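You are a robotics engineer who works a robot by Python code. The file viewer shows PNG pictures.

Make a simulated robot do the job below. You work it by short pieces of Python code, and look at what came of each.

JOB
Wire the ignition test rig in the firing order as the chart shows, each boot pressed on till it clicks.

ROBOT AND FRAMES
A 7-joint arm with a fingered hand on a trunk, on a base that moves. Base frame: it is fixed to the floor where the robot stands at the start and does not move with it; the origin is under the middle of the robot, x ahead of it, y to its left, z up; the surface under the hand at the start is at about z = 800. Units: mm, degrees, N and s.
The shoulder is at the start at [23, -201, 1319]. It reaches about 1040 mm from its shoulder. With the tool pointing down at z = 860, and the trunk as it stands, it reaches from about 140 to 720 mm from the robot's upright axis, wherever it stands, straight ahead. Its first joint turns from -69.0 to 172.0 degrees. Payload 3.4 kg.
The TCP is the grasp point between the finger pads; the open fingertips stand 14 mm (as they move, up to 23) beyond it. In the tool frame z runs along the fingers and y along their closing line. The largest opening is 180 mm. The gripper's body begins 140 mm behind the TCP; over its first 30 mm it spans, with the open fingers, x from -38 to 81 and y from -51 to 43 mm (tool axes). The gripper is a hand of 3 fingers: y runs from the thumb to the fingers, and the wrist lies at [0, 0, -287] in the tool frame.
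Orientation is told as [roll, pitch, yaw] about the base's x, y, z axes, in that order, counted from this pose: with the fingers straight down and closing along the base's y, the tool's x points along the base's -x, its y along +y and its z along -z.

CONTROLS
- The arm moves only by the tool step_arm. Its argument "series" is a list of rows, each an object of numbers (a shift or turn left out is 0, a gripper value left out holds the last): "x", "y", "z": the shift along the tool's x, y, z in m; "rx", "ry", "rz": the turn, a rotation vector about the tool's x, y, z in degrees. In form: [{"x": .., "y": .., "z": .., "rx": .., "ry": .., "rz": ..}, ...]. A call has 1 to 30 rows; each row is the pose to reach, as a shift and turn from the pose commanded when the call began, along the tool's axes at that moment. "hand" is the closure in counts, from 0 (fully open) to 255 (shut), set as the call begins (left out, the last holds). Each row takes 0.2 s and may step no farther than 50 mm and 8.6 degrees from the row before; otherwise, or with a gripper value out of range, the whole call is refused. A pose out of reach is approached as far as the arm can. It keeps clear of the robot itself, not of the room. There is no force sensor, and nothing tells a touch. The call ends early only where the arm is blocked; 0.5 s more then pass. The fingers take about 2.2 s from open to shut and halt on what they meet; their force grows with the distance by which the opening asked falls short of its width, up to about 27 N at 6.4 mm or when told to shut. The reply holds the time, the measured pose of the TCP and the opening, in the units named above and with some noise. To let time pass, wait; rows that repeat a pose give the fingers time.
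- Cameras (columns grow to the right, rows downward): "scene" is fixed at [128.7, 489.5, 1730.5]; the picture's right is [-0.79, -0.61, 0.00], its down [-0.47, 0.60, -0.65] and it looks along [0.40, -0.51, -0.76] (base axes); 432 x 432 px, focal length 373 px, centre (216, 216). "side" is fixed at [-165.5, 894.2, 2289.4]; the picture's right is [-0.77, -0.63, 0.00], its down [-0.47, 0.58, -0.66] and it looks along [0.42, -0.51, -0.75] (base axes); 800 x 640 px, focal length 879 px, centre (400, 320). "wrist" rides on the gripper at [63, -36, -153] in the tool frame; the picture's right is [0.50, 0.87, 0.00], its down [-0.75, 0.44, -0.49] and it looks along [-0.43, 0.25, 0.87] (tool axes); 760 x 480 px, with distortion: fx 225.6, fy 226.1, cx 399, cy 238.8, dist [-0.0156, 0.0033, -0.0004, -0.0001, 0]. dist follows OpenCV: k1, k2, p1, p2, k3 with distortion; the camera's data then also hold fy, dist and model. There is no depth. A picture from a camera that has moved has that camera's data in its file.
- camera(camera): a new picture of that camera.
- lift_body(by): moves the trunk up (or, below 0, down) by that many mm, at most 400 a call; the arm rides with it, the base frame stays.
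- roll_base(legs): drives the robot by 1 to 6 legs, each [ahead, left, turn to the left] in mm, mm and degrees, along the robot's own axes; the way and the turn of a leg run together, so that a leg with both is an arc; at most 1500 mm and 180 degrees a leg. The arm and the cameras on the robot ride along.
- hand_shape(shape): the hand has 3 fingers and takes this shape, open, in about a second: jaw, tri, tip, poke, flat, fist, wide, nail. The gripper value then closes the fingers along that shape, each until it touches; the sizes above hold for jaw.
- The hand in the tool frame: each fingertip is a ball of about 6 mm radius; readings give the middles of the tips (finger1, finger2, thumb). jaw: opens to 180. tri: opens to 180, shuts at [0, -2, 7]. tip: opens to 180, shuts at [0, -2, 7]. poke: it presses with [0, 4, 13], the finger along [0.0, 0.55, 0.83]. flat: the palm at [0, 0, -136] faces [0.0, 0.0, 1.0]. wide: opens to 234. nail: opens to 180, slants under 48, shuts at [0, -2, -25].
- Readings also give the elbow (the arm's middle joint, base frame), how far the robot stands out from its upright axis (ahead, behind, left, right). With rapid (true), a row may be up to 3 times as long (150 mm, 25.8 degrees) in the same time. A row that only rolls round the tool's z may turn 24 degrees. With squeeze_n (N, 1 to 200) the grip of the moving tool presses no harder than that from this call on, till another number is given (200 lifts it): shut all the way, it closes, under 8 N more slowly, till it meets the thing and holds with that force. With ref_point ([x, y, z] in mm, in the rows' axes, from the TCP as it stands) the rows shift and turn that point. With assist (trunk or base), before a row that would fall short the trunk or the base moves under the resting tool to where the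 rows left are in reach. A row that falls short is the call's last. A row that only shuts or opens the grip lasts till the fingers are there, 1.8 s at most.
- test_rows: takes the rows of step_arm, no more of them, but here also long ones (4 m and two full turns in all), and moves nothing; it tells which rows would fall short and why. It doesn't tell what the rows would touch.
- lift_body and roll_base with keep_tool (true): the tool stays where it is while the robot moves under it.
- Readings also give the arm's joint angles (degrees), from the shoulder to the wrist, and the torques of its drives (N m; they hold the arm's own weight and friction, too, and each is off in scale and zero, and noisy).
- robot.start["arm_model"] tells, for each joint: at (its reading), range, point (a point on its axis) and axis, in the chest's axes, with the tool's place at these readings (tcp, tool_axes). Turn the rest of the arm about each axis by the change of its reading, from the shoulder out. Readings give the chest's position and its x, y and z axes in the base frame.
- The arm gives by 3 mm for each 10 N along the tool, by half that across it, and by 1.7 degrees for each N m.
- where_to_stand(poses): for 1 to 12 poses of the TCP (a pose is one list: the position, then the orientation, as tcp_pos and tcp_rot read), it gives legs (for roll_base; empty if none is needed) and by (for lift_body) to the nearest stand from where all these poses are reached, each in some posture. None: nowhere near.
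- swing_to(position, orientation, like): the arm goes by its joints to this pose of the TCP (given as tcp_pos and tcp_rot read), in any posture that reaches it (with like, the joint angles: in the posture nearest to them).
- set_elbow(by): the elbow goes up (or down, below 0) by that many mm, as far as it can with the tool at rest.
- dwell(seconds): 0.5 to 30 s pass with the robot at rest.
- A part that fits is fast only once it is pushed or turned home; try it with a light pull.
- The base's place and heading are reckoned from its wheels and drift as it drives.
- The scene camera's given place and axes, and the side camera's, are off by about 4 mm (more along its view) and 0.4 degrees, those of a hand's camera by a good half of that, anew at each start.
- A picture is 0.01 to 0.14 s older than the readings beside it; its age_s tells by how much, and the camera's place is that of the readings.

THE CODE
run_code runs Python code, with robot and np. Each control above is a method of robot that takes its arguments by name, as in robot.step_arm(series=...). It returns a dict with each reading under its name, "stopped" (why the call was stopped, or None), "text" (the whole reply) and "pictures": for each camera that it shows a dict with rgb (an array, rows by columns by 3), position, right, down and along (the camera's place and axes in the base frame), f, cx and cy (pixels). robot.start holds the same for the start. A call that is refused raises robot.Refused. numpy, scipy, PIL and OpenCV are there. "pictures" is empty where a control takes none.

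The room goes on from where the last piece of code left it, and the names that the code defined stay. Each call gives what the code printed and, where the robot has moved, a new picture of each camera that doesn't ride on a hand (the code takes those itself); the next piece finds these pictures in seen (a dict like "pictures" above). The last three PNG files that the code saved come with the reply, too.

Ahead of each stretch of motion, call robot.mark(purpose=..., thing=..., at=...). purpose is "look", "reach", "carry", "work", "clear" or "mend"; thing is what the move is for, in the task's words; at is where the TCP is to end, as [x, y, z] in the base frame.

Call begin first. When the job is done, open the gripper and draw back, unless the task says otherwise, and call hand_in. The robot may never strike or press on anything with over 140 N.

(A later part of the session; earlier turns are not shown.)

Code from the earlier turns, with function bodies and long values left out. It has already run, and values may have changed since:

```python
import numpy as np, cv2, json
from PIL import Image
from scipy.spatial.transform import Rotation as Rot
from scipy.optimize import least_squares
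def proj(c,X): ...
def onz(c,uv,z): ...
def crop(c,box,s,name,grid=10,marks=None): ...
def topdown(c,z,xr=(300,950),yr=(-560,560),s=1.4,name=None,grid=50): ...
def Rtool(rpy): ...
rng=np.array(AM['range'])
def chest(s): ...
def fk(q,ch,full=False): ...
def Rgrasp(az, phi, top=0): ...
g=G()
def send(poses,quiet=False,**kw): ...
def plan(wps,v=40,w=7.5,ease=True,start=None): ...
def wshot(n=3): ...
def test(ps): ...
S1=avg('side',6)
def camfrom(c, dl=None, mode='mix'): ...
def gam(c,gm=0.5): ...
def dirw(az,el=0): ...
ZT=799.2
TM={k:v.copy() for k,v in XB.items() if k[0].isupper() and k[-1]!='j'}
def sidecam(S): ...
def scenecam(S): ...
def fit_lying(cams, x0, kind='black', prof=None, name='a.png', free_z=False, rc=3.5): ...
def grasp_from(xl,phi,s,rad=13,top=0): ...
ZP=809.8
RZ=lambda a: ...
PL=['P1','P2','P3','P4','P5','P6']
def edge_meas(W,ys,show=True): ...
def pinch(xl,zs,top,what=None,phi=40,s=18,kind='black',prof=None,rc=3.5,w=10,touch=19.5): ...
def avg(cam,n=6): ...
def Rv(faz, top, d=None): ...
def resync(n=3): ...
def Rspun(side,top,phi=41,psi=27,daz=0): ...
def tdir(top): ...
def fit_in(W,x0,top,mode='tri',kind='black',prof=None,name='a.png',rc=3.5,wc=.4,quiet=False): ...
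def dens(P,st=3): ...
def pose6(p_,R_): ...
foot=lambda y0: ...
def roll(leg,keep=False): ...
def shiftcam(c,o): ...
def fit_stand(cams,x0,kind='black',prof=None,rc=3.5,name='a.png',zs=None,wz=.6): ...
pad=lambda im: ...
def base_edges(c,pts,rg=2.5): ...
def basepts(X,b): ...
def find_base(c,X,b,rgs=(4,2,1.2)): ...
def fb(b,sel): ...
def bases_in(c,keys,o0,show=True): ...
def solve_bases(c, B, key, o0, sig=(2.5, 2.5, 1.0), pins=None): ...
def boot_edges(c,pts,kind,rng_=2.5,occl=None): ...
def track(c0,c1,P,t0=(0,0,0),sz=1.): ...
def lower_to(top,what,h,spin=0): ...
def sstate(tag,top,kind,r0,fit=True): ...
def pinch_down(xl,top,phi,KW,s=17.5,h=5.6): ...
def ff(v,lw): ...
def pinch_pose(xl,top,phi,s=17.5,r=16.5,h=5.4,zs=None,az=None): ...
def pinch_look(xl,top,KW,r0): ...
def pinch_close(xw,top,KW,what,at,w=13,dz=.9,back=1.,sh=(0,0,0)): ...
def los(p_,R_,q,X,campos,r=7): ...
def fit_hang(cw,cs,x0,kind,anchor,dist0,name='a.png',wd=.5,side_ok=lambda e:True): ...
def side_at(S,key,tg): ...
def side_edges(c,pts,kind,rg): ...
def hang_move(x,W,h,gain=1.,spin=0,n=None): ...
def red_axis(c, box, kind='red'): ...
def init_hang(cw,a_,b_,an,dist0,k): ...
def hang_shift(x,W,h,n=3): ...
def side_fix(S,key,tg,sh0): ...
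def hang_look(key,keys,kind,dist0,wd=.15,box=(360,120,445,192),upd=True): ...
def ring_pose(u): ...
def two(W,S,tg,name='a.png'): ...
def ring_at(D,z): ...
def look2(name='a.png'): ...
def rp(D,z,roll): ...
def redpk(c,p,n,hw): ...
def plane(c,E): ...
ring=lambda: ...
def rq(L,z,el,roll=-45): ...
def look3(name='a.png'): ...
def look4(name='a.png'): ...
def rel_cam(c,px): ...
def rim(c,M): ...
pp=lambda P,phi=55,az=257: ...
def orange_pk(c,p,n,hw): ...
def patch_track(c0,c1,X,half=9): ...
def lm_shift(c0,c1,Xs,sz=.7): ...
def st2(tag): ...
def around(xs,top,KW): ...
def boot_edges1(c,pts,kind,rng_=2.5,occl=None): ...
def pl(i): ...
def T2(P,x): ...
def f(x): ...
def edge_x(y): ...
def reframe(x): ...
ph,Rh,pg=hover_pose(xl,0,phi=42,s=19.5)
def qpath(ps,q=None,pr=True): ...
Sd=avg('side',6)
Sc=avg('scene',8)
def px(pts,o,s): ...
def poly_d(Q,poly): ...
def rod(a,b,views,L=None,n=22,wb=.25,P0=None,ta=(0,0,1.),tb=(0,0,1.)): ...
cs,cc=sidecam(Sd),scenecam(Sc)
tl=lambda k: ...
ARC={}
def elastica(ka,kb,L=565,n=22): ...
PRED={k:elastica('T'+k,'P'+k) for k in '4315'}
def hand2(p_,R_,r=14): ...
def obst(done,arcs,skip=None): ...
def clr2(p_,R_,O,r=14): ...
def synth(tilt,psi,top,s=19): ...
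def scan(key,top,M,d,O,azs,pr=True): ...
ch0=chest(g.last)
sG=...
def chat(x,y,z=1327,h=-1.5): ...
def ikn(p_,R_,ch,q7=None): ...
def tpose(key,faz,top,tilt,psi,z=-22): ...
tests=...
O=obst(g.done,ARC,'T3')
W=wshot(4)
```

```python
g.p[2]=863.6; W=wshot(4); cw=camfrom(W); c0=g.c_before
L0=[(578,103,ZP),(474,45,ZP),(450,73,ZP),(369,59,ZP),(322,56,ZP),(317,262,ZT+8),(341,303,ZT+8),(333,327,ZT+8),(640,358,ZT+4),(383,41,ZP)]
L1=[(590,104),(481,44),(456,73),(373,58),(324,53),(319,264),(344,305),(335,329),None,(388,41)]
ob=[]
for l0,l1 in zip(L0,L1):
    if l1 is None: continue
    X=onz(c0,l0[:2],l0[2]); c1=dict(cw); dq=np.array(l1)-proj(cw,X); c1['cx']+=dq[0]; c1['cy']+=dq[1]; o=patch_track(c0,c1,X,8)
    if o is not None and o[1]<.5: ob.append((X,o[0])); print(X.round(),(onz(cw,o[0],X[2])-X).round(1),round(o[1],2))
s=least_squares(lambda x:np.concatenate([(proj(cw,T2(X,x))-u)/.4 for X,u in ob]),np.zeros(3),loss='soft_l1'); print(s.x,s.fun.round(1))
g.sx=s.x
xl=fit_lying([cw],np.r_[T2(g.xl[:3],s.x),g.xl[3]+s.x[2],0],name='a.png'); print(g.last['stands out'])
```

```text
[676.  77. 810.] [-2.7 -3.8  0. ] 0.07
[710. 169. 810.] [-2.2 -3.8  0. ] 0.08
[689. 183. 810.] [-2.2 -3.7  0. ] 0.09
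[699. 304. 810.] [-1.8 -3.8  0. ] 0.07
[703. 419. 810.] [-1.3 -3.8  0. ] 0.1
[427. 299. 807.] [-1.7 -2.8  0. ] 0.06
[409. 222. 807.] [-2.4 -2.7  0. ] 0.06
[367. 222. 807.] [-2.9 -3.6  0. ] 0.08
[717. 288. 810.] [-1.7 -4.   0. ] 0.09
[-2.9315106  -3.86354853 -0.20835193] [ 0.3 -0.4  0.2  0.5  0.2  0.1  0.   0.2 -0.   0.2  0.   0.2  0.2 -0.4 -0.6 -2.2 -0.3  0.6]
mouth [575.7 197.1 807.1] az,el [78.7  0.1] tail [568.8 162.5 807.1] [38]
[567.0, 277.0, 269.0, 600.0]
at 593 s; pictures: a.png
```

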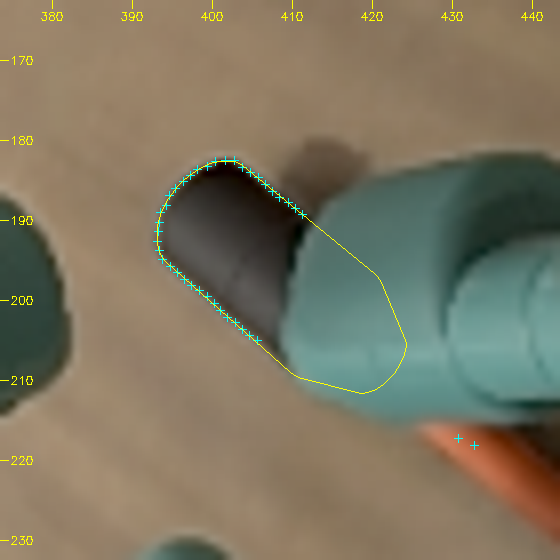

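```python
def reframe2(x):
    reframe(x)
    for D_ in(ARC,PRED):
        for k in D_: D_[k]=T2(D_[k],x)
reframe2(g.sx); g.xl=xl
def camT2(c,x):
    q=dict(c); q['position']=T2(c['position'],x)
    for k in('right','down','along'): q[k]=RZ(x[2])@np.array(c[k])
    return q
cW0=camT2(camfrom(g.W0) ,g.sx); cs=sidecam(Sd)
def tri2(obs):
    s=least_squares(lambda P:np.concatenate([proj(c,P)-u for c,u in obs]),np.array([720,150,880.])); return s.x.round(1),np.abs(s.fun).max().round(1)
for a,b in(((305,55),(420,830)),((365,55),(428,860)),((470,450),(305,920)),((528,410),(315,945))):
    print(tri2([(cW0,px(a,(200,0),4)),(cs,px(b,(190,160),4))]))
print(edge_meas(W,np.arange(40,330,5)))
print({k:TM[k].round(1).tolist() for k in TM})
```

```text
(array([718.2, 128.7, 874.3]), np.float64(0.9))
(array([713.7, 131.1, 857.7]), np.float64(1.6))
(array([716.6, 215.3, 894.2]), np.float64(2.5))
(array([713.3, 213.6, 867.8]), np.float64(0.5))
edge 54 [-3.8 -3.5 -3.3]
-3.5
{'BAT': [774.9, 356.5, 887.7], 'CC': [739.4, 1.2, 918.8], 'CN': [736.2, 144.1, 922.2], 'CP': [740.5, 199.6, 922.2], 'HT': [764.6, 170.1, 921.9], 'P1': [727.3, -153.3, 888.2], 'P2': [723.0, -209.1, 888.2], 'P3': [718.7, -265.0, 888.2], 'P4': [714.4, -320.8, 888.2], 'P5': [710.1, -376.7, 888.2], 'P6': [705.7, -432.5, 888.2], 'PTS': [771.7, 302.9, 887.7], 'T1': [693.8, 4.8, 918.7], 'T2': [759.2, -38.9, 918.6], 'T3': [765.4, 39.2, 918.7], 'T4': [713.8, -36.5, 918.8], 'T5': [719.6, 42.7, 918.6], 'T6': [785.2, -2.1, 918.6]}
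at 593 s; pictures: none, as the robot has not moved
```

```python
def cyl(c,r,z0,z1,st=5):
    a=np.arange(0,2*np.pi,st/r); P=[np.c_[c[0]+r*np.cos(a),c[1]+r*np.sin(a),np.full_like(a,z)] for z in np.arange(z0,z1+.1,st)]
    gx=np.mgrid[-r:r:st,-r:r:st].reshape(2,-1).T; gx=gx[np.linalg.norm(gx,axis=1)<r]; return np.vstack(P+[np.c_[gx+c[:2],np.full(len(gx),z1)]])
def box_(a,b,st=5): return np.mgrid[a[0]:b[0]+.1:st,a[1]:b[1]+.1:st,a[2]:b[2]+.1:st].reshape(3,-1).T
def fixed():
    cc_=TM['CC']; co=(TM['CN']+TM['CP'])/2+[16,-1,0]; dx=TM['P3']-[733.8,-245.6,888.2]
    bar=np.vstack([(box_((0,0,810),(45,1,845))+[TM['P1'][0]-26+(y-TM['P1'][1])*.077,y,0]) for y in np.arange(TM['P6'][1]-30,TM['P1'][1]+30,6)])
    plugs=np.vstack([dens([TM[k]-[0,0,45],TM[k]-[0,0,16]]) for k in PL])
    return {'cap':(cyl(cc_,62,855,900),0),'knob':(dens([cc_+[-55,-38,-58],cc_+[-68,-46,-58]]),12),'coil':(np.vstack([cyl(co,45,873,903),cyl(co,35,812,870)]),0),'label':(box_((712,128,858),(722,216,890)),0),'bar':(bar,0),'plugs':(plugs,7)}
FX=fixed(); O={**obst(g.done,ARC),**FX}
for y in list(range(-110,-30,20))+list(range(110,330,15)):
    Rp=Rspun(1,0); Pa=np.array([edge_x(y),y,ZP+8.5]); cf=Pa+dirw(86)*3.5+[-.8,0,-1.5]; p_=cf-Rp[:,2]*7
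    print(y,clr2(p_,Rp,O,17)[:3])
```

```text
-110 [(-0.6, 'bar', '1', 845), (14.1, 'plugs', '1', 861), (19.6, 'P1', '1', 874)]
-90 [(-0.3, 'bar', '1', 845), (8.8, 'plugs', '1', 864), (14.0, 'P1', '1', 874)]
-70 [(5.2, 'bar', '1', 845), (15.9, 'plugs', '1', 870), (19.0, 'knob', 't', 860)]
-50 [(15.8, 'knob', 't', 860), (17.3, 'bar', '1', 845), (24.7, 'cap', '1', 855)]
110 [(-9.9, 'T1', '1', 904), (-7.6, 'cap', '1', 900), (15.0, 'T5', '1', 904)]
125 [(-8.6, 'cap', '1', 900), (-8.0, 'T1', 'p', 916), (9.6, 'T5', '1', 904)]
140 [(-8.8, 'cap', '1', 900), (-6.4, 'T1', 'p', 916), (8.8, 'T5', '1', 904)]
155 [(-6.8, 'cap', 'p', 900), (-4.2, 'T1', 'p', 916), (7.5, 'label', '1', 858)]
170 [(-2.5, 'cap', 'p', 900), (-2.3, 'label', '1', 858), (2.7, 'T1', 'p', 916)]
185 [(-7.8, 'label', '1', 858), (0.2, 'coil', '1', 842), (3.6, 'cap', 'p', 900)]
200 [(-8.2, 'label', '1', 878), (-6.0, 'coil', '1', 852), (9.2, 'cap', 'p', 900)]
215 [(-7.9, 'label', '1', 888), (-7.7, 'coil', '1', 867), (15.6, 'aG', 'p', 962)]
230 [(-8.0, 'coil', '1', 870), (-7.9, 'label', '1', 873), (12.2, 'aG', 'p', 962)]
245 [(-7.8, 'coil', '1', 893), (-7.6, 'label', '1', 888), (15.0, 'aG', 'p', 969)]
260 [(-8.2, 'label', '1', 878), (-7.8, 'coil', '1', 898), (18.3, 'CN', '1', 911)]
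275 [(-8.0, 'coil', '1', 893), (-7.9, 'label', '1', 878), (16.2, 'CN', 'p', 935)]
290 [(-7.9, 'label', '1', 888), (-4.1, 'coil', '1', 898), (14.9, 'CP', '1', 911)]
305 [(-4.1, 'label', '1', 888), (2.3, 'coil', 'p', 903), (15.7, 'CP', '1', 911)]
320 [(5.2, 'coil', 'p', 903), (5.8, 'label', '1', 888), (18.2, 'CP', 'p', 935)]
at 593 s; pictures: none, as the robot has not moved
```

```python
for i in range(len(g.log)-24,len(g.log)-4):
    p,R,r=g.log[i]; z=R[:,2]; tp=np.array(r['fingertips']); tw=np.array(r['tcp_pos'])+tp@Rtool(r['tcp_rot']).T
    print(i,r['t'],p.round(1),'az',round(np.degrees(np.arctan2(z[1],z[0]))),'el',round(np.degrees(np.arcsin(-z[2]))),'w',r['gripper_width'],'r',np.linalg.norm(tp[:,:2],axis=1).round(1),'tipz',(tw[:,2]-ZT).round(1))
topdown(cw,ZT+5,(320,470),(-60,330),3.2,'a.png',grid=20); topdown(cs,ZT+5,(320,470),(-60,330),3.2,'b.png',grid=20);
```

```text
279 534.8 [727.  159.1 964.5] az 33 el 76 w 11.1 r [ 9.8  8.3 10.7] tipz [159.3 158.8 154.7]
280 536.1 [739.3 157.8 947. ] az 39 el 75 w 11.1 r [ 7.7  8.3 10.7] tipz [142.4 141.9 137.9]
281 536.7 [738.9 157.6 943.9] az 39 el 75 w 11.1 r [ 7.7  8.3 10.7] tipz [141.9 141.4 137.5]
282 538.0 [738.9 157.6 934.6] az 39 el 75 w 11.3 r [ 7.7  9.4 10.7] tipz [132.5 131.8 128. ]
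283 539.9 [738.9 157.6 918.1] az 39 el 75 w 12.6 r [8.4 7.9 9.2] tipz [123.4 122.8 119. ]
284 541.0 [738.9 157.6 931. ] az 39 el 75 w 12.1 r [8.4 9.5 9.3] tipz [124.8 123.3 120.5]
285 542.4 [738.9 157.6 926.5] az 39 el 75 w 24.8 r [19.1 18.3 19.8] tipz [127.3 123.9 118.4]
286 543.5 [682.1 150.3 955.3] az 44 el 76 w 24.5 r [19.1 18.3 19.8] tipz [154.4 151.4 146.2]
287 546.0 [615. 268. 915.] az 144 el 74 w 24.5 r [19.1 18.3 19.8] tipz [114.5 106.9 106.4]
288 547.6 [640.  326.1 852.2] az 158 el 60 w 24.5 r [19.1 18.3 19.8] tipz [55.3 41.2 40.9]
289 548.8 [631.9 329.6 816.4] az 157 el 55 w 20.3 r [16.2 16.4 16.2] tipz [38.4 26.1 25.8]
290 552.3 [632.  332.8 817. ] az 158 el 59 w 20.5 r [16.2 16.4 16.2] tipz [21.6 10.2  9.9]
291 553.3 [631.1 333.2 817. ] az 158 el 59 w 13.6 r [11.9 11.2 10.4] tipz [17.9  9.6 10.1]
292 555.1 [645.1 336.2 907. ] az 164 el 82 w 14.6 r [ 9.9 11.9 10.4] tipz [103.5 101.9 101.5]
293 558.1 [759.3 317.5 934.7] az 13 el 62 w 12.8 r [10.2 11.3 10.4] tipz [123.4 130.2 130.7]
294 559.1 [771.1 318.9 916.7] az 21 el 65 w 12.6 r [10.2 11.3 10.4] tipz [108.1 114.5 114.1]
295 560.1 [769.2 318.7 913.2] az 21 el 65 w 12.5 r [10.9 11.3 10.4] tipz [102.9 109.8 109.4]
296 561.4 [769.2 318.7 904.1] az 21 el 65 w 14.7 r [ 9.2 11.5 10.4] tipz [ 98.1 105.7 103.2]
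297 562.1 [770.1 319.4 900.1] az 21 el 65 w 15.2 r [ 9.6 11.5 10.4] tipz [ 95.7 102.9 100.4]
298 563.6 [770.1 319.4 886.1] az 21 el 65 w 16.0 r [ 7.3  9.2 10.3] tipz [88.4 92.8 92.7]
at 593 s; pictures: a.png, b.png
```

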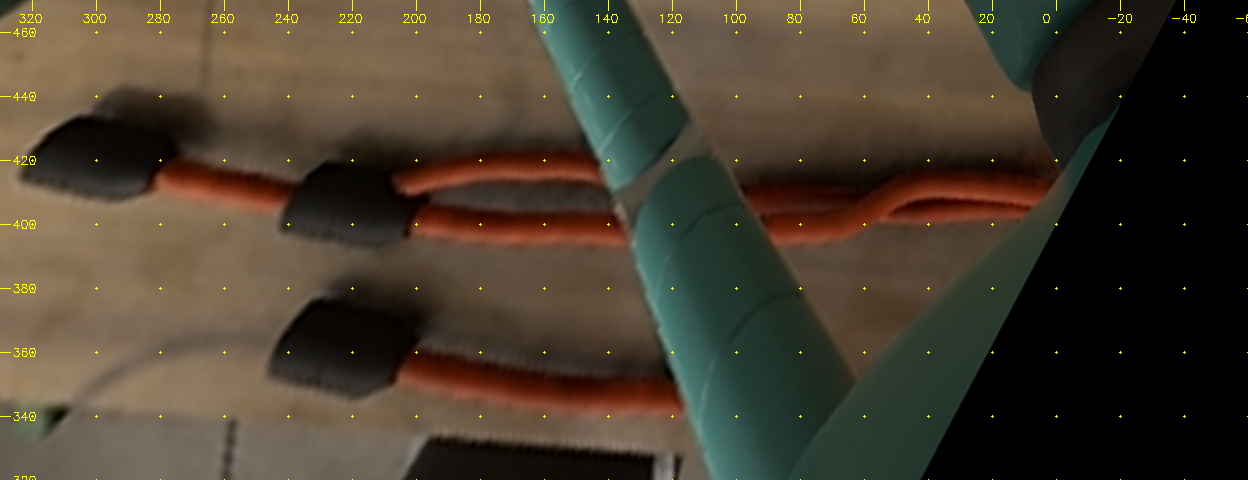

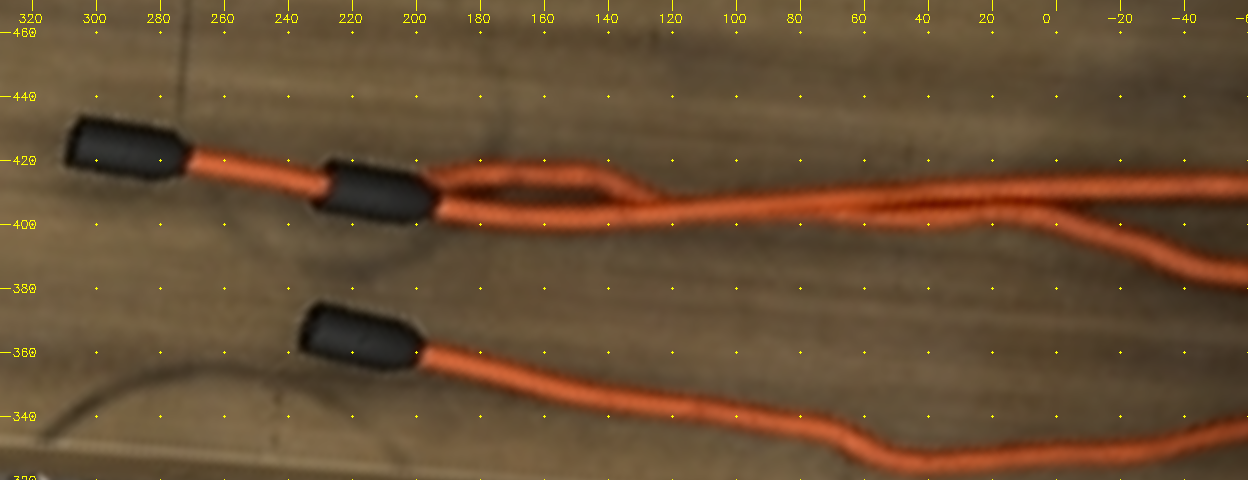

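```python
for i in range(266,279):
    p,R,r=g.log[i]; z=R[:,2]; tp=np.array(r['fingertips']); tw=np.array(r['tcp_pos'])+tp@Rtool(r['tcp_rot']).T
    print(i,r['t'],p.round(1),'az',round(np.degrees(np.arctan2(z[1],z[0]))),'el',round(np.degrees(np.arcsin(-z[2]))),'w',r['gripper_width'],'r',np.linalg.norm(tp[:,:2],axis=1).round(1),'tipz',(tw[:,2]-ZT).round(1))
for i in (131,132,133,134,135,156,157,158,159):
    p,R,r=g.log[i]; z=R[:,2]; tp=np.array(r['fingertips']); tw=np.array(r['tcp_pos'])+tp@Rtool(r['tcp_rot']).T
    print(i,r['t'],p.round(1),'el',round(np.degrees(np.arcsin(-z[2]))),'w',r['gripper_width'],'r',np.linalg.norm(tp[:,:2],axis=1).round(1),'tipz',(tw[:,2]-ZT).round(1))
xy,Rg=grasp_from(g.xl,42,19,top=0); ps=plan([(np.r_[xy,818],Rg),(np.array([470,150,880.]),Rgrasp(82,42,0)),(np.array([346,118,830.]),Rgrasp(82,42,0)),(np.array([346,118,815.]),Rgrasp(82,33,0))]); test(ps); qpath(ps);
```

```text
266 508.6 [740.4 217.4 961.2] az -97 el 75 w 0.0 r [4.5 6.  4. ] tipz [151.1 152.8 153.4]
267 509.6 [740.4 217.4 957. ] az -97 el 75 w 26.2 r [19.7 19.6 19.7] tipz [146.1 152.7 155.3]
268 511.4 [689.4 175.9 967.8] az -100 el 71 w 25.1 r [18.3 19.6 19.7] tipz [154.9 160.2 165.2]
269 513.7 [528.2  96.3 850.4] az -103 el 55 w 25.1 r [18.3 19.6 19.7] tipz [40.3 39.8 56.6]
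270 516.2 [489.3  99.6 824.2] az -110 el 49 w 24.5 r [18.3 16.9 19.7] tipz [14.9 14.5 33.5]
271 518.8 [534.9 125.8 839.9] az -91 el 57 w 25.5 r [18.3 18.4 19.7] tipz [30.  30.4 45.3]
272 520.0 [491.1  95.7 824. ] az -91 el 44 w 19.4 r [14.5 14.4 14.3] tipz [16.3 17.2 31.8]
273 521.3 [490.   93.3 814.3] az -92 el 44 w 18.7 r [14.2 14.5 14.3] tipz [ 7.5  6.9 21.4]
274 523.1 [490.   93.3 813.4] az -92 el 44 w 11.9 r [12.9 12.  12.2] tipz [ 8.3  8.3 19.6]
275 525.2 [553.6  78.  826.3] az -101 el 44 w 12.0 r [13.8 14.1 12.2] tipz [16.2 17.6 29.5]
276 527.0 [552.4  80.5 817.2] az -102 el 36 w 13.6 r [13.8 12.9 14.5] tipz [ 8.9  8.9 25.4]
277 529.9 [552.4  80.5 816.5] az -102 el 36 w 11.8 r [ 8.6  9.8 12.3] tipz [ 9.4  9.  22.5]
278 531.6 [564.4  89.5 869.2] az -103 el 50 w 11.1 r [ 9.8  9.8 10.7] tipz [63.3 63.3 73. ]
131 239.5 [620.6 -81.9 864.2] el 43 w 24.6 r [18.2 18.4 18.2] tipz [55.3 55.5 75. ]
132 240.8 [634.1 -43.6 818.2] el 43 w 24.5 r [17.  18.4 18.2] tipz [10.4  9.5 29. ]
133 242.6 [634.1 -43.6 815.7] el 43 w 15.9 r [13.5 13.7 11.1] tipz [12.6 10.  24.2]
134 245.2 [655.4 -57.  832.3] el 40 w 15.9 r [13.2 13.9 11.1] tipz [29.4 20.5 37.4]
135 245.8 [655.7 -57.7 829.1] el 40 w 15.6 r [13.5 13.9 11.1] tipz [27.7 17.4 34.3]
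156 286.0 [568.9 -24.2 856.2] el 41 w 24.3 r [18.  18.1 18.3] tipz [46.9 46.8 67.4]
157 287.6 [573.5   9.5 817.9] el 41 w 24.5 r [18.  17.5 18.3] tipz [ 7.6  8.2 28. ]
158 289.8 [573.5   9.5 815.4] el 41 w 13.4 r [13.1 13.3 10. ] tipz [ 8.6  7.9 21.1]
159 292.4 [656.2 -51.9 831.8] el 40 w 13.4 r [13.1 13.3 10. ] tipz [29.  19.9 36.2]
every row is in reach
fingertips at the last pose, as now bent (base frame): [[363.0, 116.0, 803.0], [331.0, 119.0, 802.0], [350.0, 134.0, 826.0]]
[[  49   57  -85   87  -53   36  -86    0]
 [  48   55  -86   85  -53   37  -88    0]
 [  49   66  -87  101  -56   36  -85    0]
 [  42   75  -87  110  -54   30  -92    0]
 [  31   80  -88  114  -47   24 -107    0]
 [  19   77  -81  109  -27   27 -130    0]] [  17   76  -80  108  -24   28 -134    0]
at 593 s; pictures: scene, side
```

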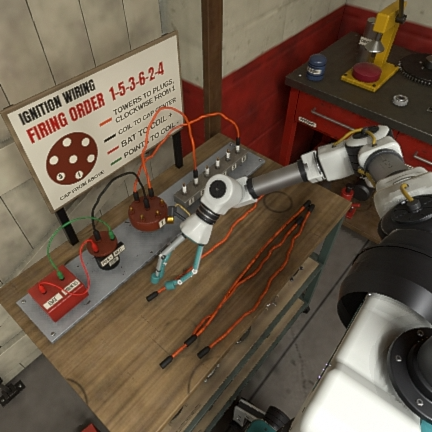

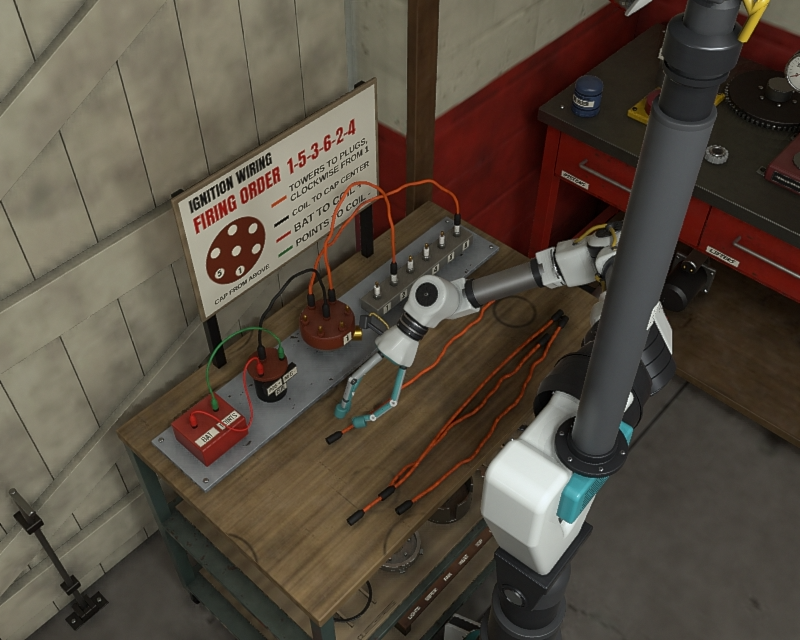

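```python
g.mode='tri'
xl=g.xl.copy(); xl[3]=78.3
im=pinch(xl,ZT,0,what="orange plug lead: boot for tower 3",phi=42,s=18.5,touch=18.7)
print(g.last['fingertips']); cw=camfrom(g.Wp); crop(gam(g.Wp,.8),(300,150,520,400),4,'b.png',grid=0);
```

```text
down err [ 0.8 -0.9  0.8] then [ 0.4 -1.5  0.6] F [-0.6 -1.2  2. ] w 12.0 tips z [8.5, 7.4, 20.6]
mouth [-0.46 -6.61 20.22] pitch,yaw [43.5 -0.2] n 28 4 rms 0.18 s [17.4 17.4  8.6] dist [11.7 11.6 12.6] under [-3.  1.]
[[11.3, 4.8, 7.1], [-12.0, 5.6, 7.8], [-0.2, -9.8, 5.3]]
at 596 s; pictures: scene, side, a.png, b.png
```

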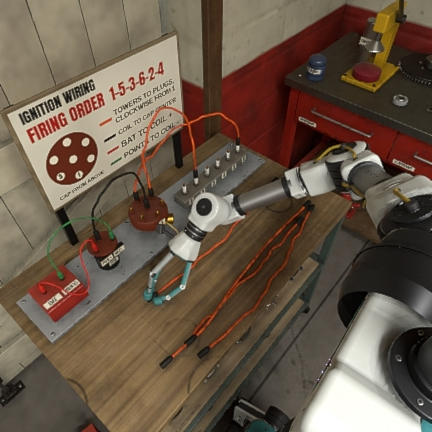

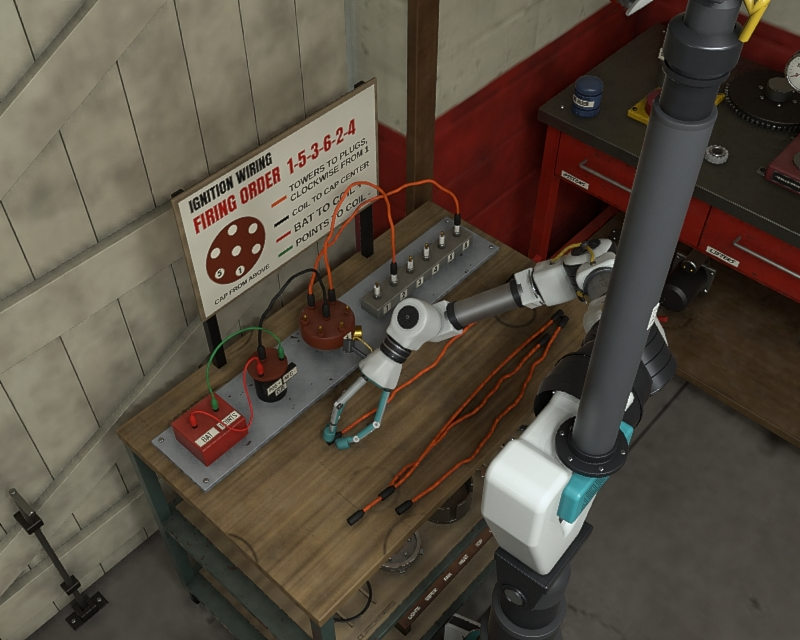

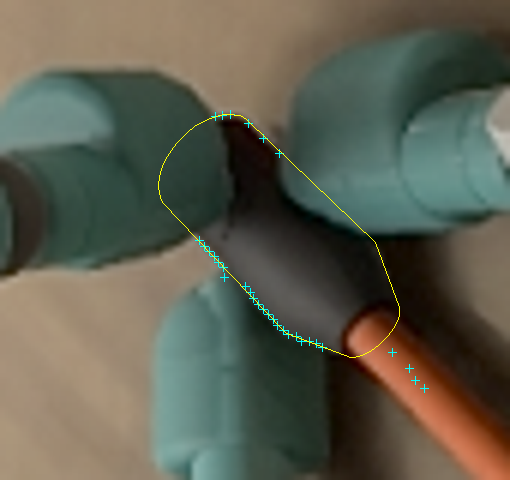

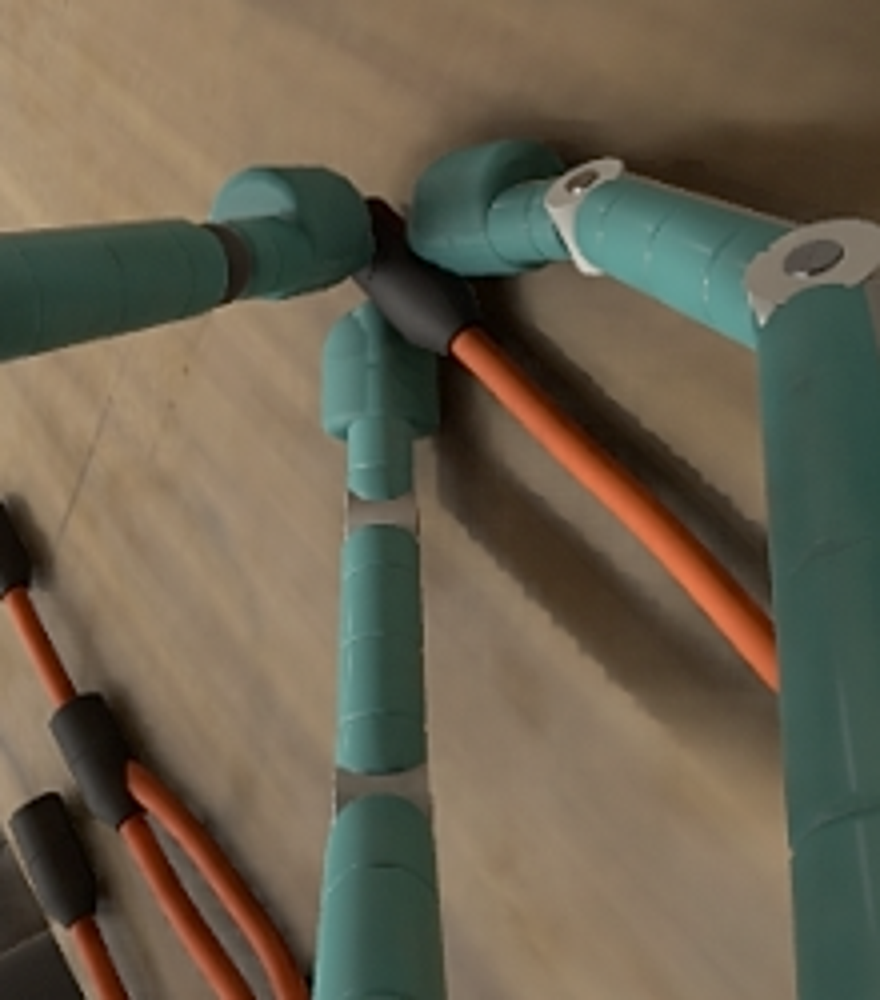

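```python
def Rboot(az,el,top):
    # tool orientation that puts the held boot along azimuth az, elevation el, top finger up
    d=g.d; h=tdir(top); h=h-d*(h@d); h/=np.linalg.norm(h); D=dirw(az,el); H=np.array([0,0,1.]); H=H-D*(H@D); H/=np.linalg.norm(H)
    return np.array([D,H,np.cross(D,H)]).T@np.array([d,h,np.cross(d,h)])
def at_s(P,R_,s=17): return (np.array(P,float)-R_@(g.M-g.d*s),R_)
P0=g.p+g.R@(g.M-g.d*17); print(P0)
Pc=np.array([342.5,110,ZT+9+8+7.])
robot.mark(purpose="carry",thing="orange plug lead: boot for tower 3",at=[765,45,930])
ps=[(g.p+[0,0,1.5],g.R),(g.p+[0,0,4],g.R)]
ps+=plan([at_s(P0+[-4,-3,25],Rboot(79,2,0)),at_s([520,160,P0[2]+72],Rboot(84,8,0)),at_s([420,130,P0[2]+85],Rboot(88,10,0)),at_s([352,113,P0[2]+52],Rboot(85,5,0)),at_s(Pc,Rboot(83,0,0))],26,6,start=ps[-1])
test(ps); send(ps,squeeze_n=5)
W=wshot(3); g.We=W; im=fit_in(W,g.bx,0,'pinch',name='a.png'); crop(gam(W,.8),(290,100,560,400),3,'b.png',grid=20); print((W['tR']@g.d).round(3))
```

```text
[571.86442891 180.67289103 806.33585679]
every row is in reach
fingertips at the last pose, as now bent (base frame): [[355.0, 107.0, 824.0], [332.0, 110.0, 822.0], [345.0, 118.0, 835.0]]
t 599.8 pos [343.4 107.3 831.7] err [ 0.8 -0.5 -0.6] rot [-0.1 -0.1 -0.1] w 11.6 stop None
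  q [27.1, 80.5, -83.1, 113.8, -52.5, 24.8, -102.4] tau [6.46, 20.36, 6.4, 4.72, 0.69, -0.06, 0.06] elbow [112.1, -300.1, 1244.9] tips [[12.5, 4.7, 7.5], [-12.2, 5.9, 7.7], [0.4, -7.8, 6.1]] chest [64.9, 270.3, 1329.9]
mouth [-1.55 -6.05 22.88] pitch,yaw [40.5 -5.1] n 26 3 rms 0.21 s [19.8 18.3 11.7] dist [12.5 12.3 12.3] under [ -2. -10.]
[ 0.038  0.998 -0.055]
at 601 s; pictures: scene, side, a.png, b.png
```

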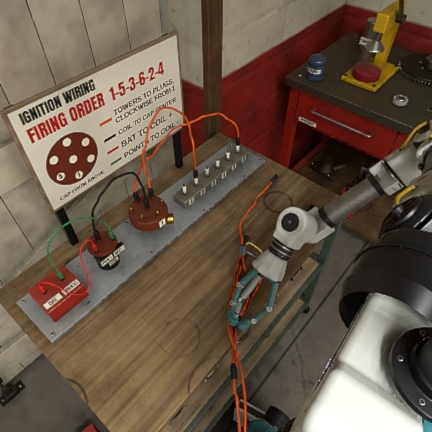

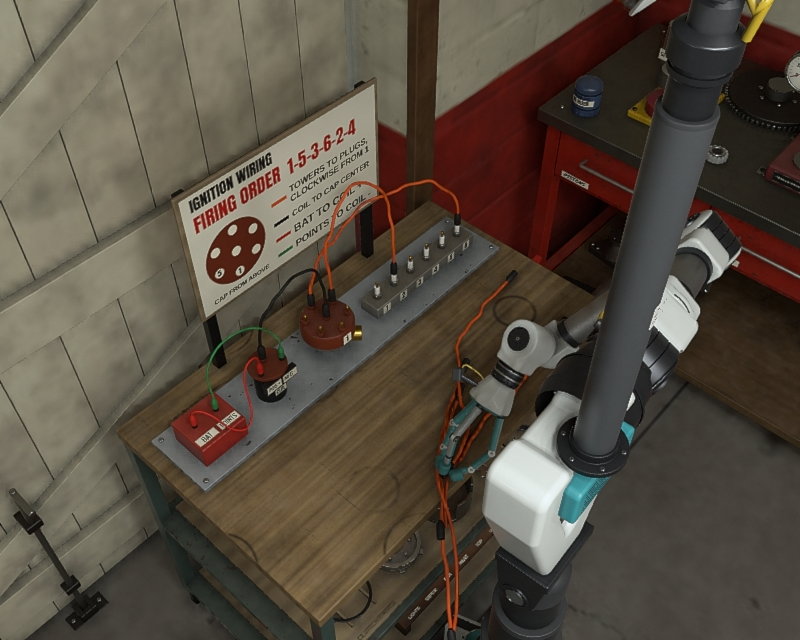

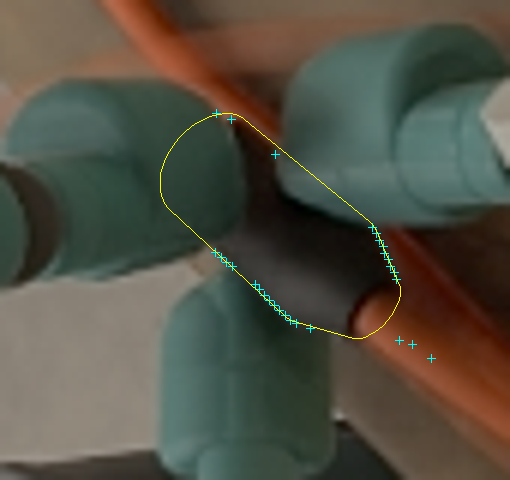

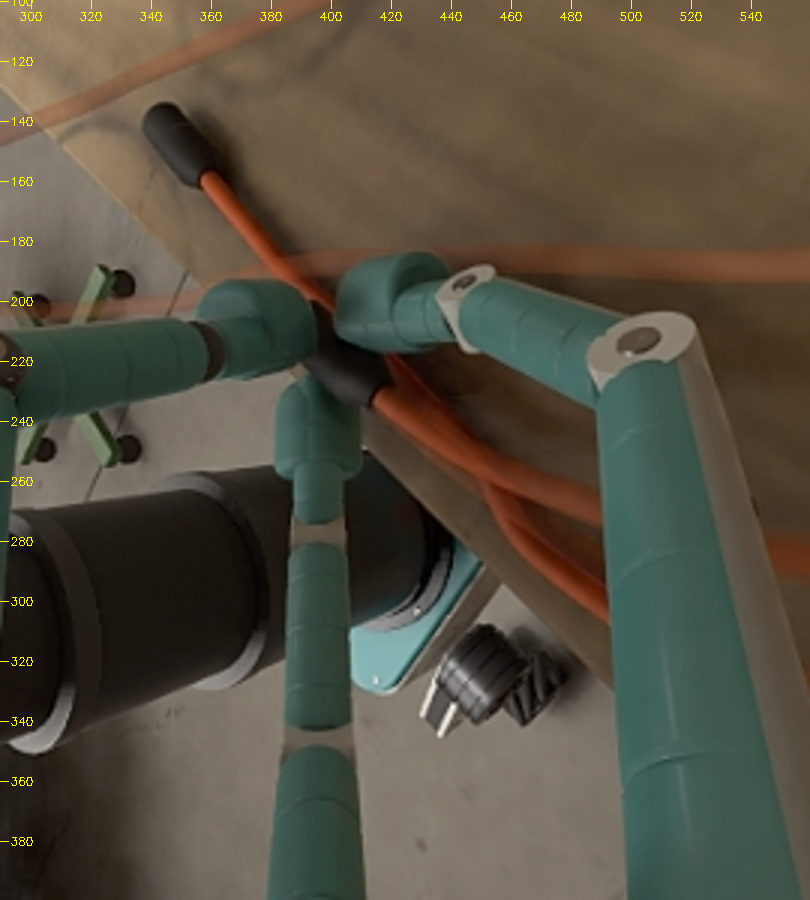

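```python
S1=robot.camera(camera='side'); print(S1['t']); Sd=S1['pictures']['side']; S2=robot.camera(camera='scene'); Sc=S2['pictures']['scene']; W=wshot(1); print(S2['t'])
crop(Sd,(330,250,600,640),3,'a.png',grid=0); crop(Sc,(170,160,340,432),4,'b.png',grid=0); Image.fromarray(gam(W,.8)['rgb']).save('c.png')
```

```text
Traceback (most recent call last):
  File "code345", line 1, in <module>
    S1=robot.camera(camera='side'); print(S1['t']); Sd=S1['pictures']['side']; S2=robot.camera(camera='scene'); Sc=S2['pictures']['scene']; W=wshot(1); print(S2['t'])
                                          ~~^^^^^
KeyError: 't'
at 603 s; pictures: none, as the robot has not moved
```

```python
Sd=avg('side',1); Sc=avg('scene',1); W=wshot(1)
Image.fromarray(Sd['rgb']).save('a.png'); Image.fromarray(cv2.resize(Sc['rgb'],None,fx=2,fy=2,interpolation=cv2.INTER_CUBIC)).save('b.png'); Image.fromarray(gam(W,.8)['rgb']).save('c.png')
```

```text
at 607 s; pictures: a.png, b.png, c.png
```

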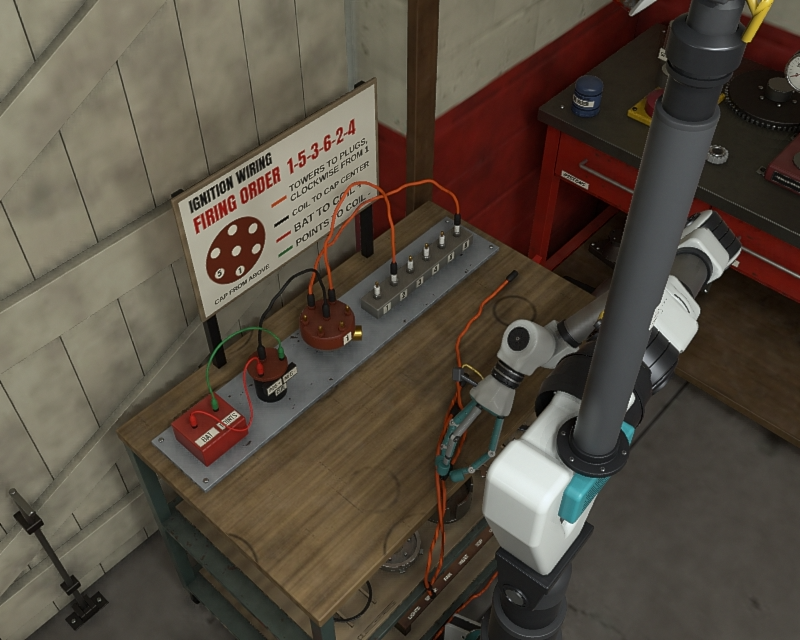

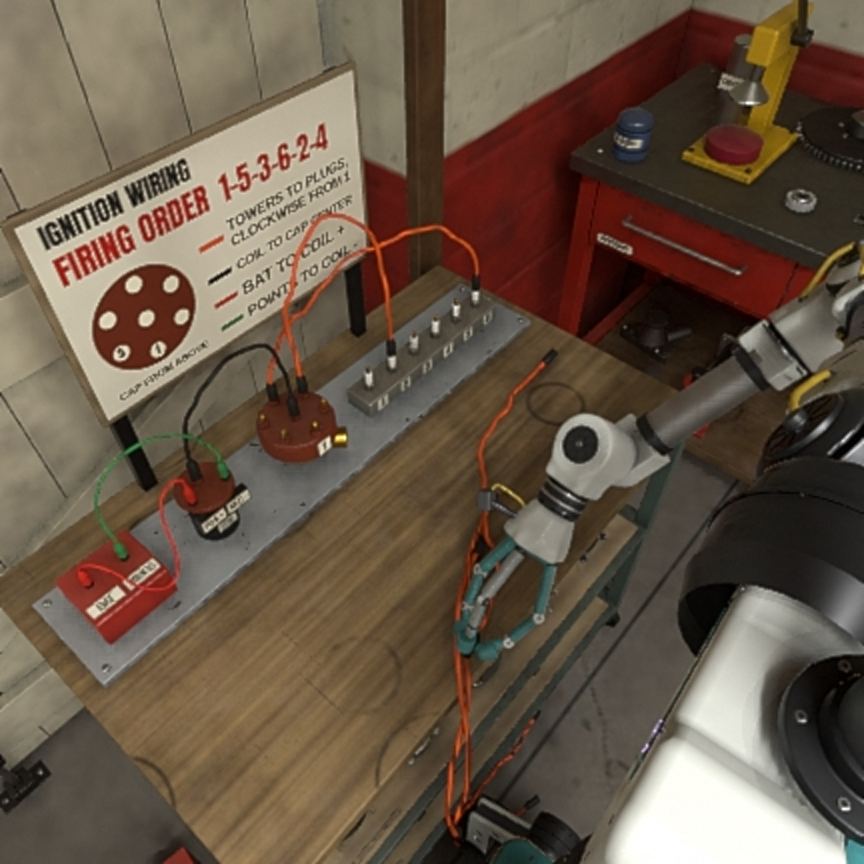

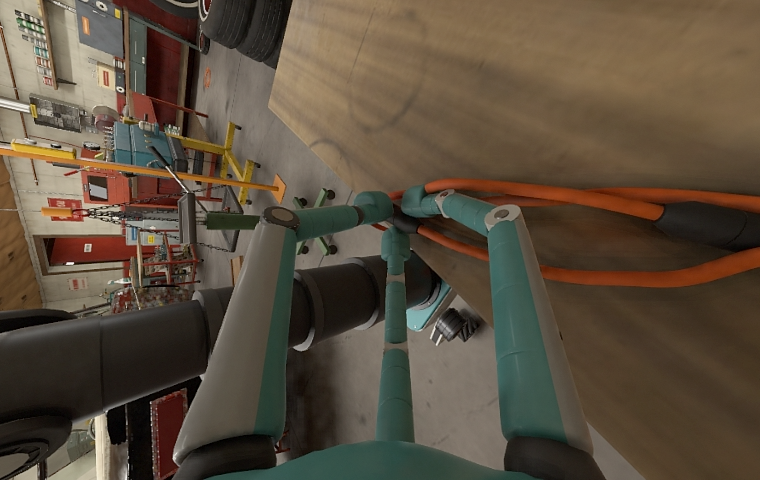

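```python
cw=camfrom(W); cs=sidecam(Sd); cc=scenecam(Sc); g.Wm=W
for uv in((760,202),(680,197),(590,191),(560,203),(520,203),(660,212),(760,236),(600,200),(540,192),(480,184),(440,186),(395,197),(375,226),(540,272),(620,280),(690,278),(760,256),(268,106),(490,331),(640,478)):
    print(uv,onz(cw,uv,ZT+4).round())
crop(gam(W,.7),(340,150,760,310),3,'a.png',grid=20); crop(gam(Sd,.8),(390,330,520,640),4,'b.png',grid=20); crop(gam(Sc,.7),(200,230,310,432),6,'c.png',grid=10);
print(g.last['trunk travel left (down, up)'])
```

```text
(760, 202) [432. -28. 803.]
(680, 197) [425.  -8. 803.]
(590, 191) [413.  21. 803.]
(560, 203) [402.  30. 803.]
(520, 203) [392.  48. 803.]
(660, 212) [416.  -7. 803.]
(760, 236) [421. -35. 803.]
(600, 200) [411.  15. 803.]
(540, 192) [403.  42. 803.]
(480, 184) [391.  77. 803.]
(440, 186) [377. 105. 803.]
(395, 197) [349. 141. 803.]
(375, 226) [314. 148. 803.]
(540, 272) [363.  16. 803.]
(620, 280) [381. -14. 803.]
(690, 278) [396. -31. 803.]
(760, 256) [415. -39. 803.]
(268, 106) [351. 464. 803.]
(490, 331) [311.  16. 803.]
(640, 478) [304. -74. 803.]
[-436.0, 107.0]
at 607 s; pictures: a.png, b.png, c.png
```

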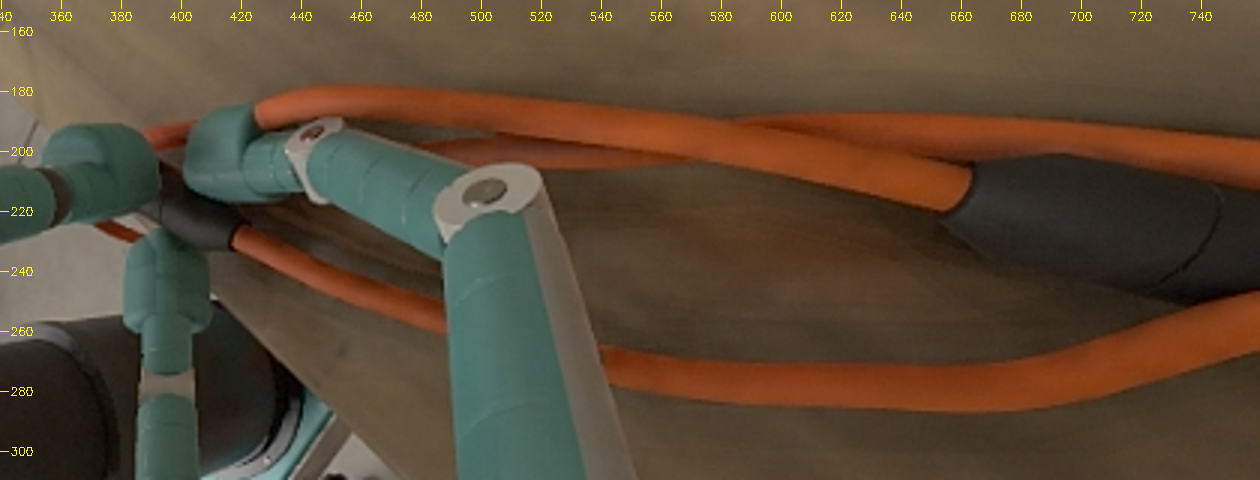

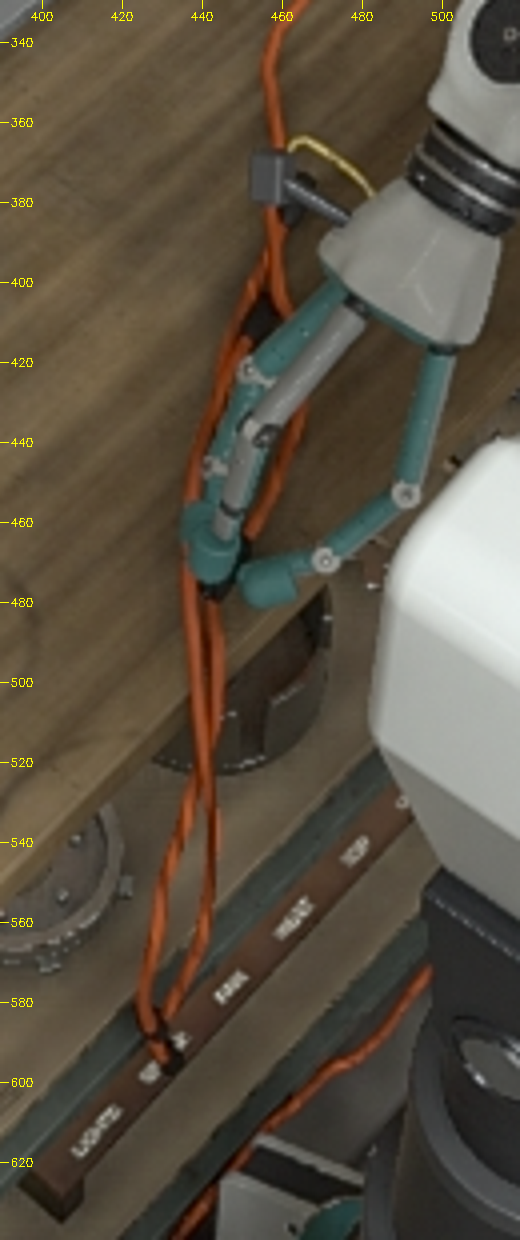

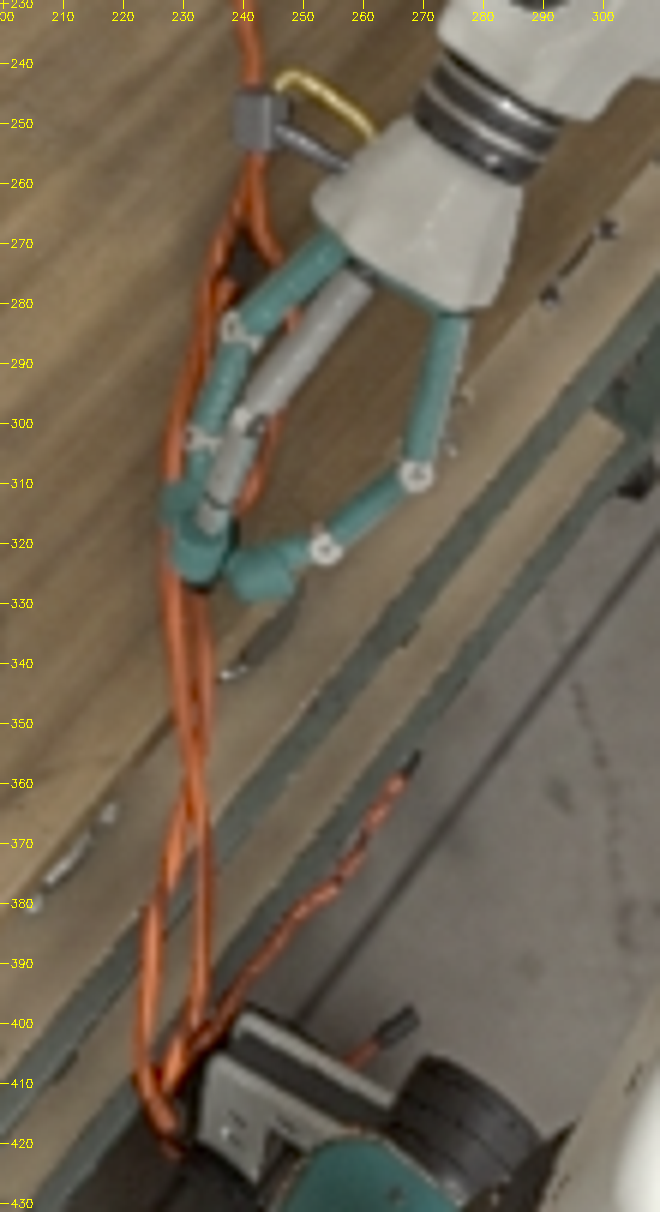

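```python
Sd0=Sd; W0_=W
Sd=avg('side',5); Sc=avg('scene',6); W=wshot(4); g.Wm=W
print(np.abs(W['rgb'].astype(int)-W0_['rgb']).max(2)[150:310,420:760].mean(), (np.abs(Sd['rgb'].astype(int)-Sd0['rgb']).max(2)[330:640,400:480]>40).sum())
cw=camfrom(W); cs=sidecam(Sd); cc=scenecam(Sc)
print(tri2([(cs,(431,592)),(cc,(227.5,419))]))
crop(gam(W,.6),(350,170,520,260),7,'a.png',grid=10); crop(gam(Sd,.7),(410,360,490,530),7,'b.png',grid=10); crop(gam(Sd,.6),(410,560,460,610),14,'c.png',grid=10);
```

```text
6.39608455882353 158
(array([239.5, 291.5, 726. ]), np.float64(1.4))
at 613 s; pictures: a.png, b.png, c.png
```

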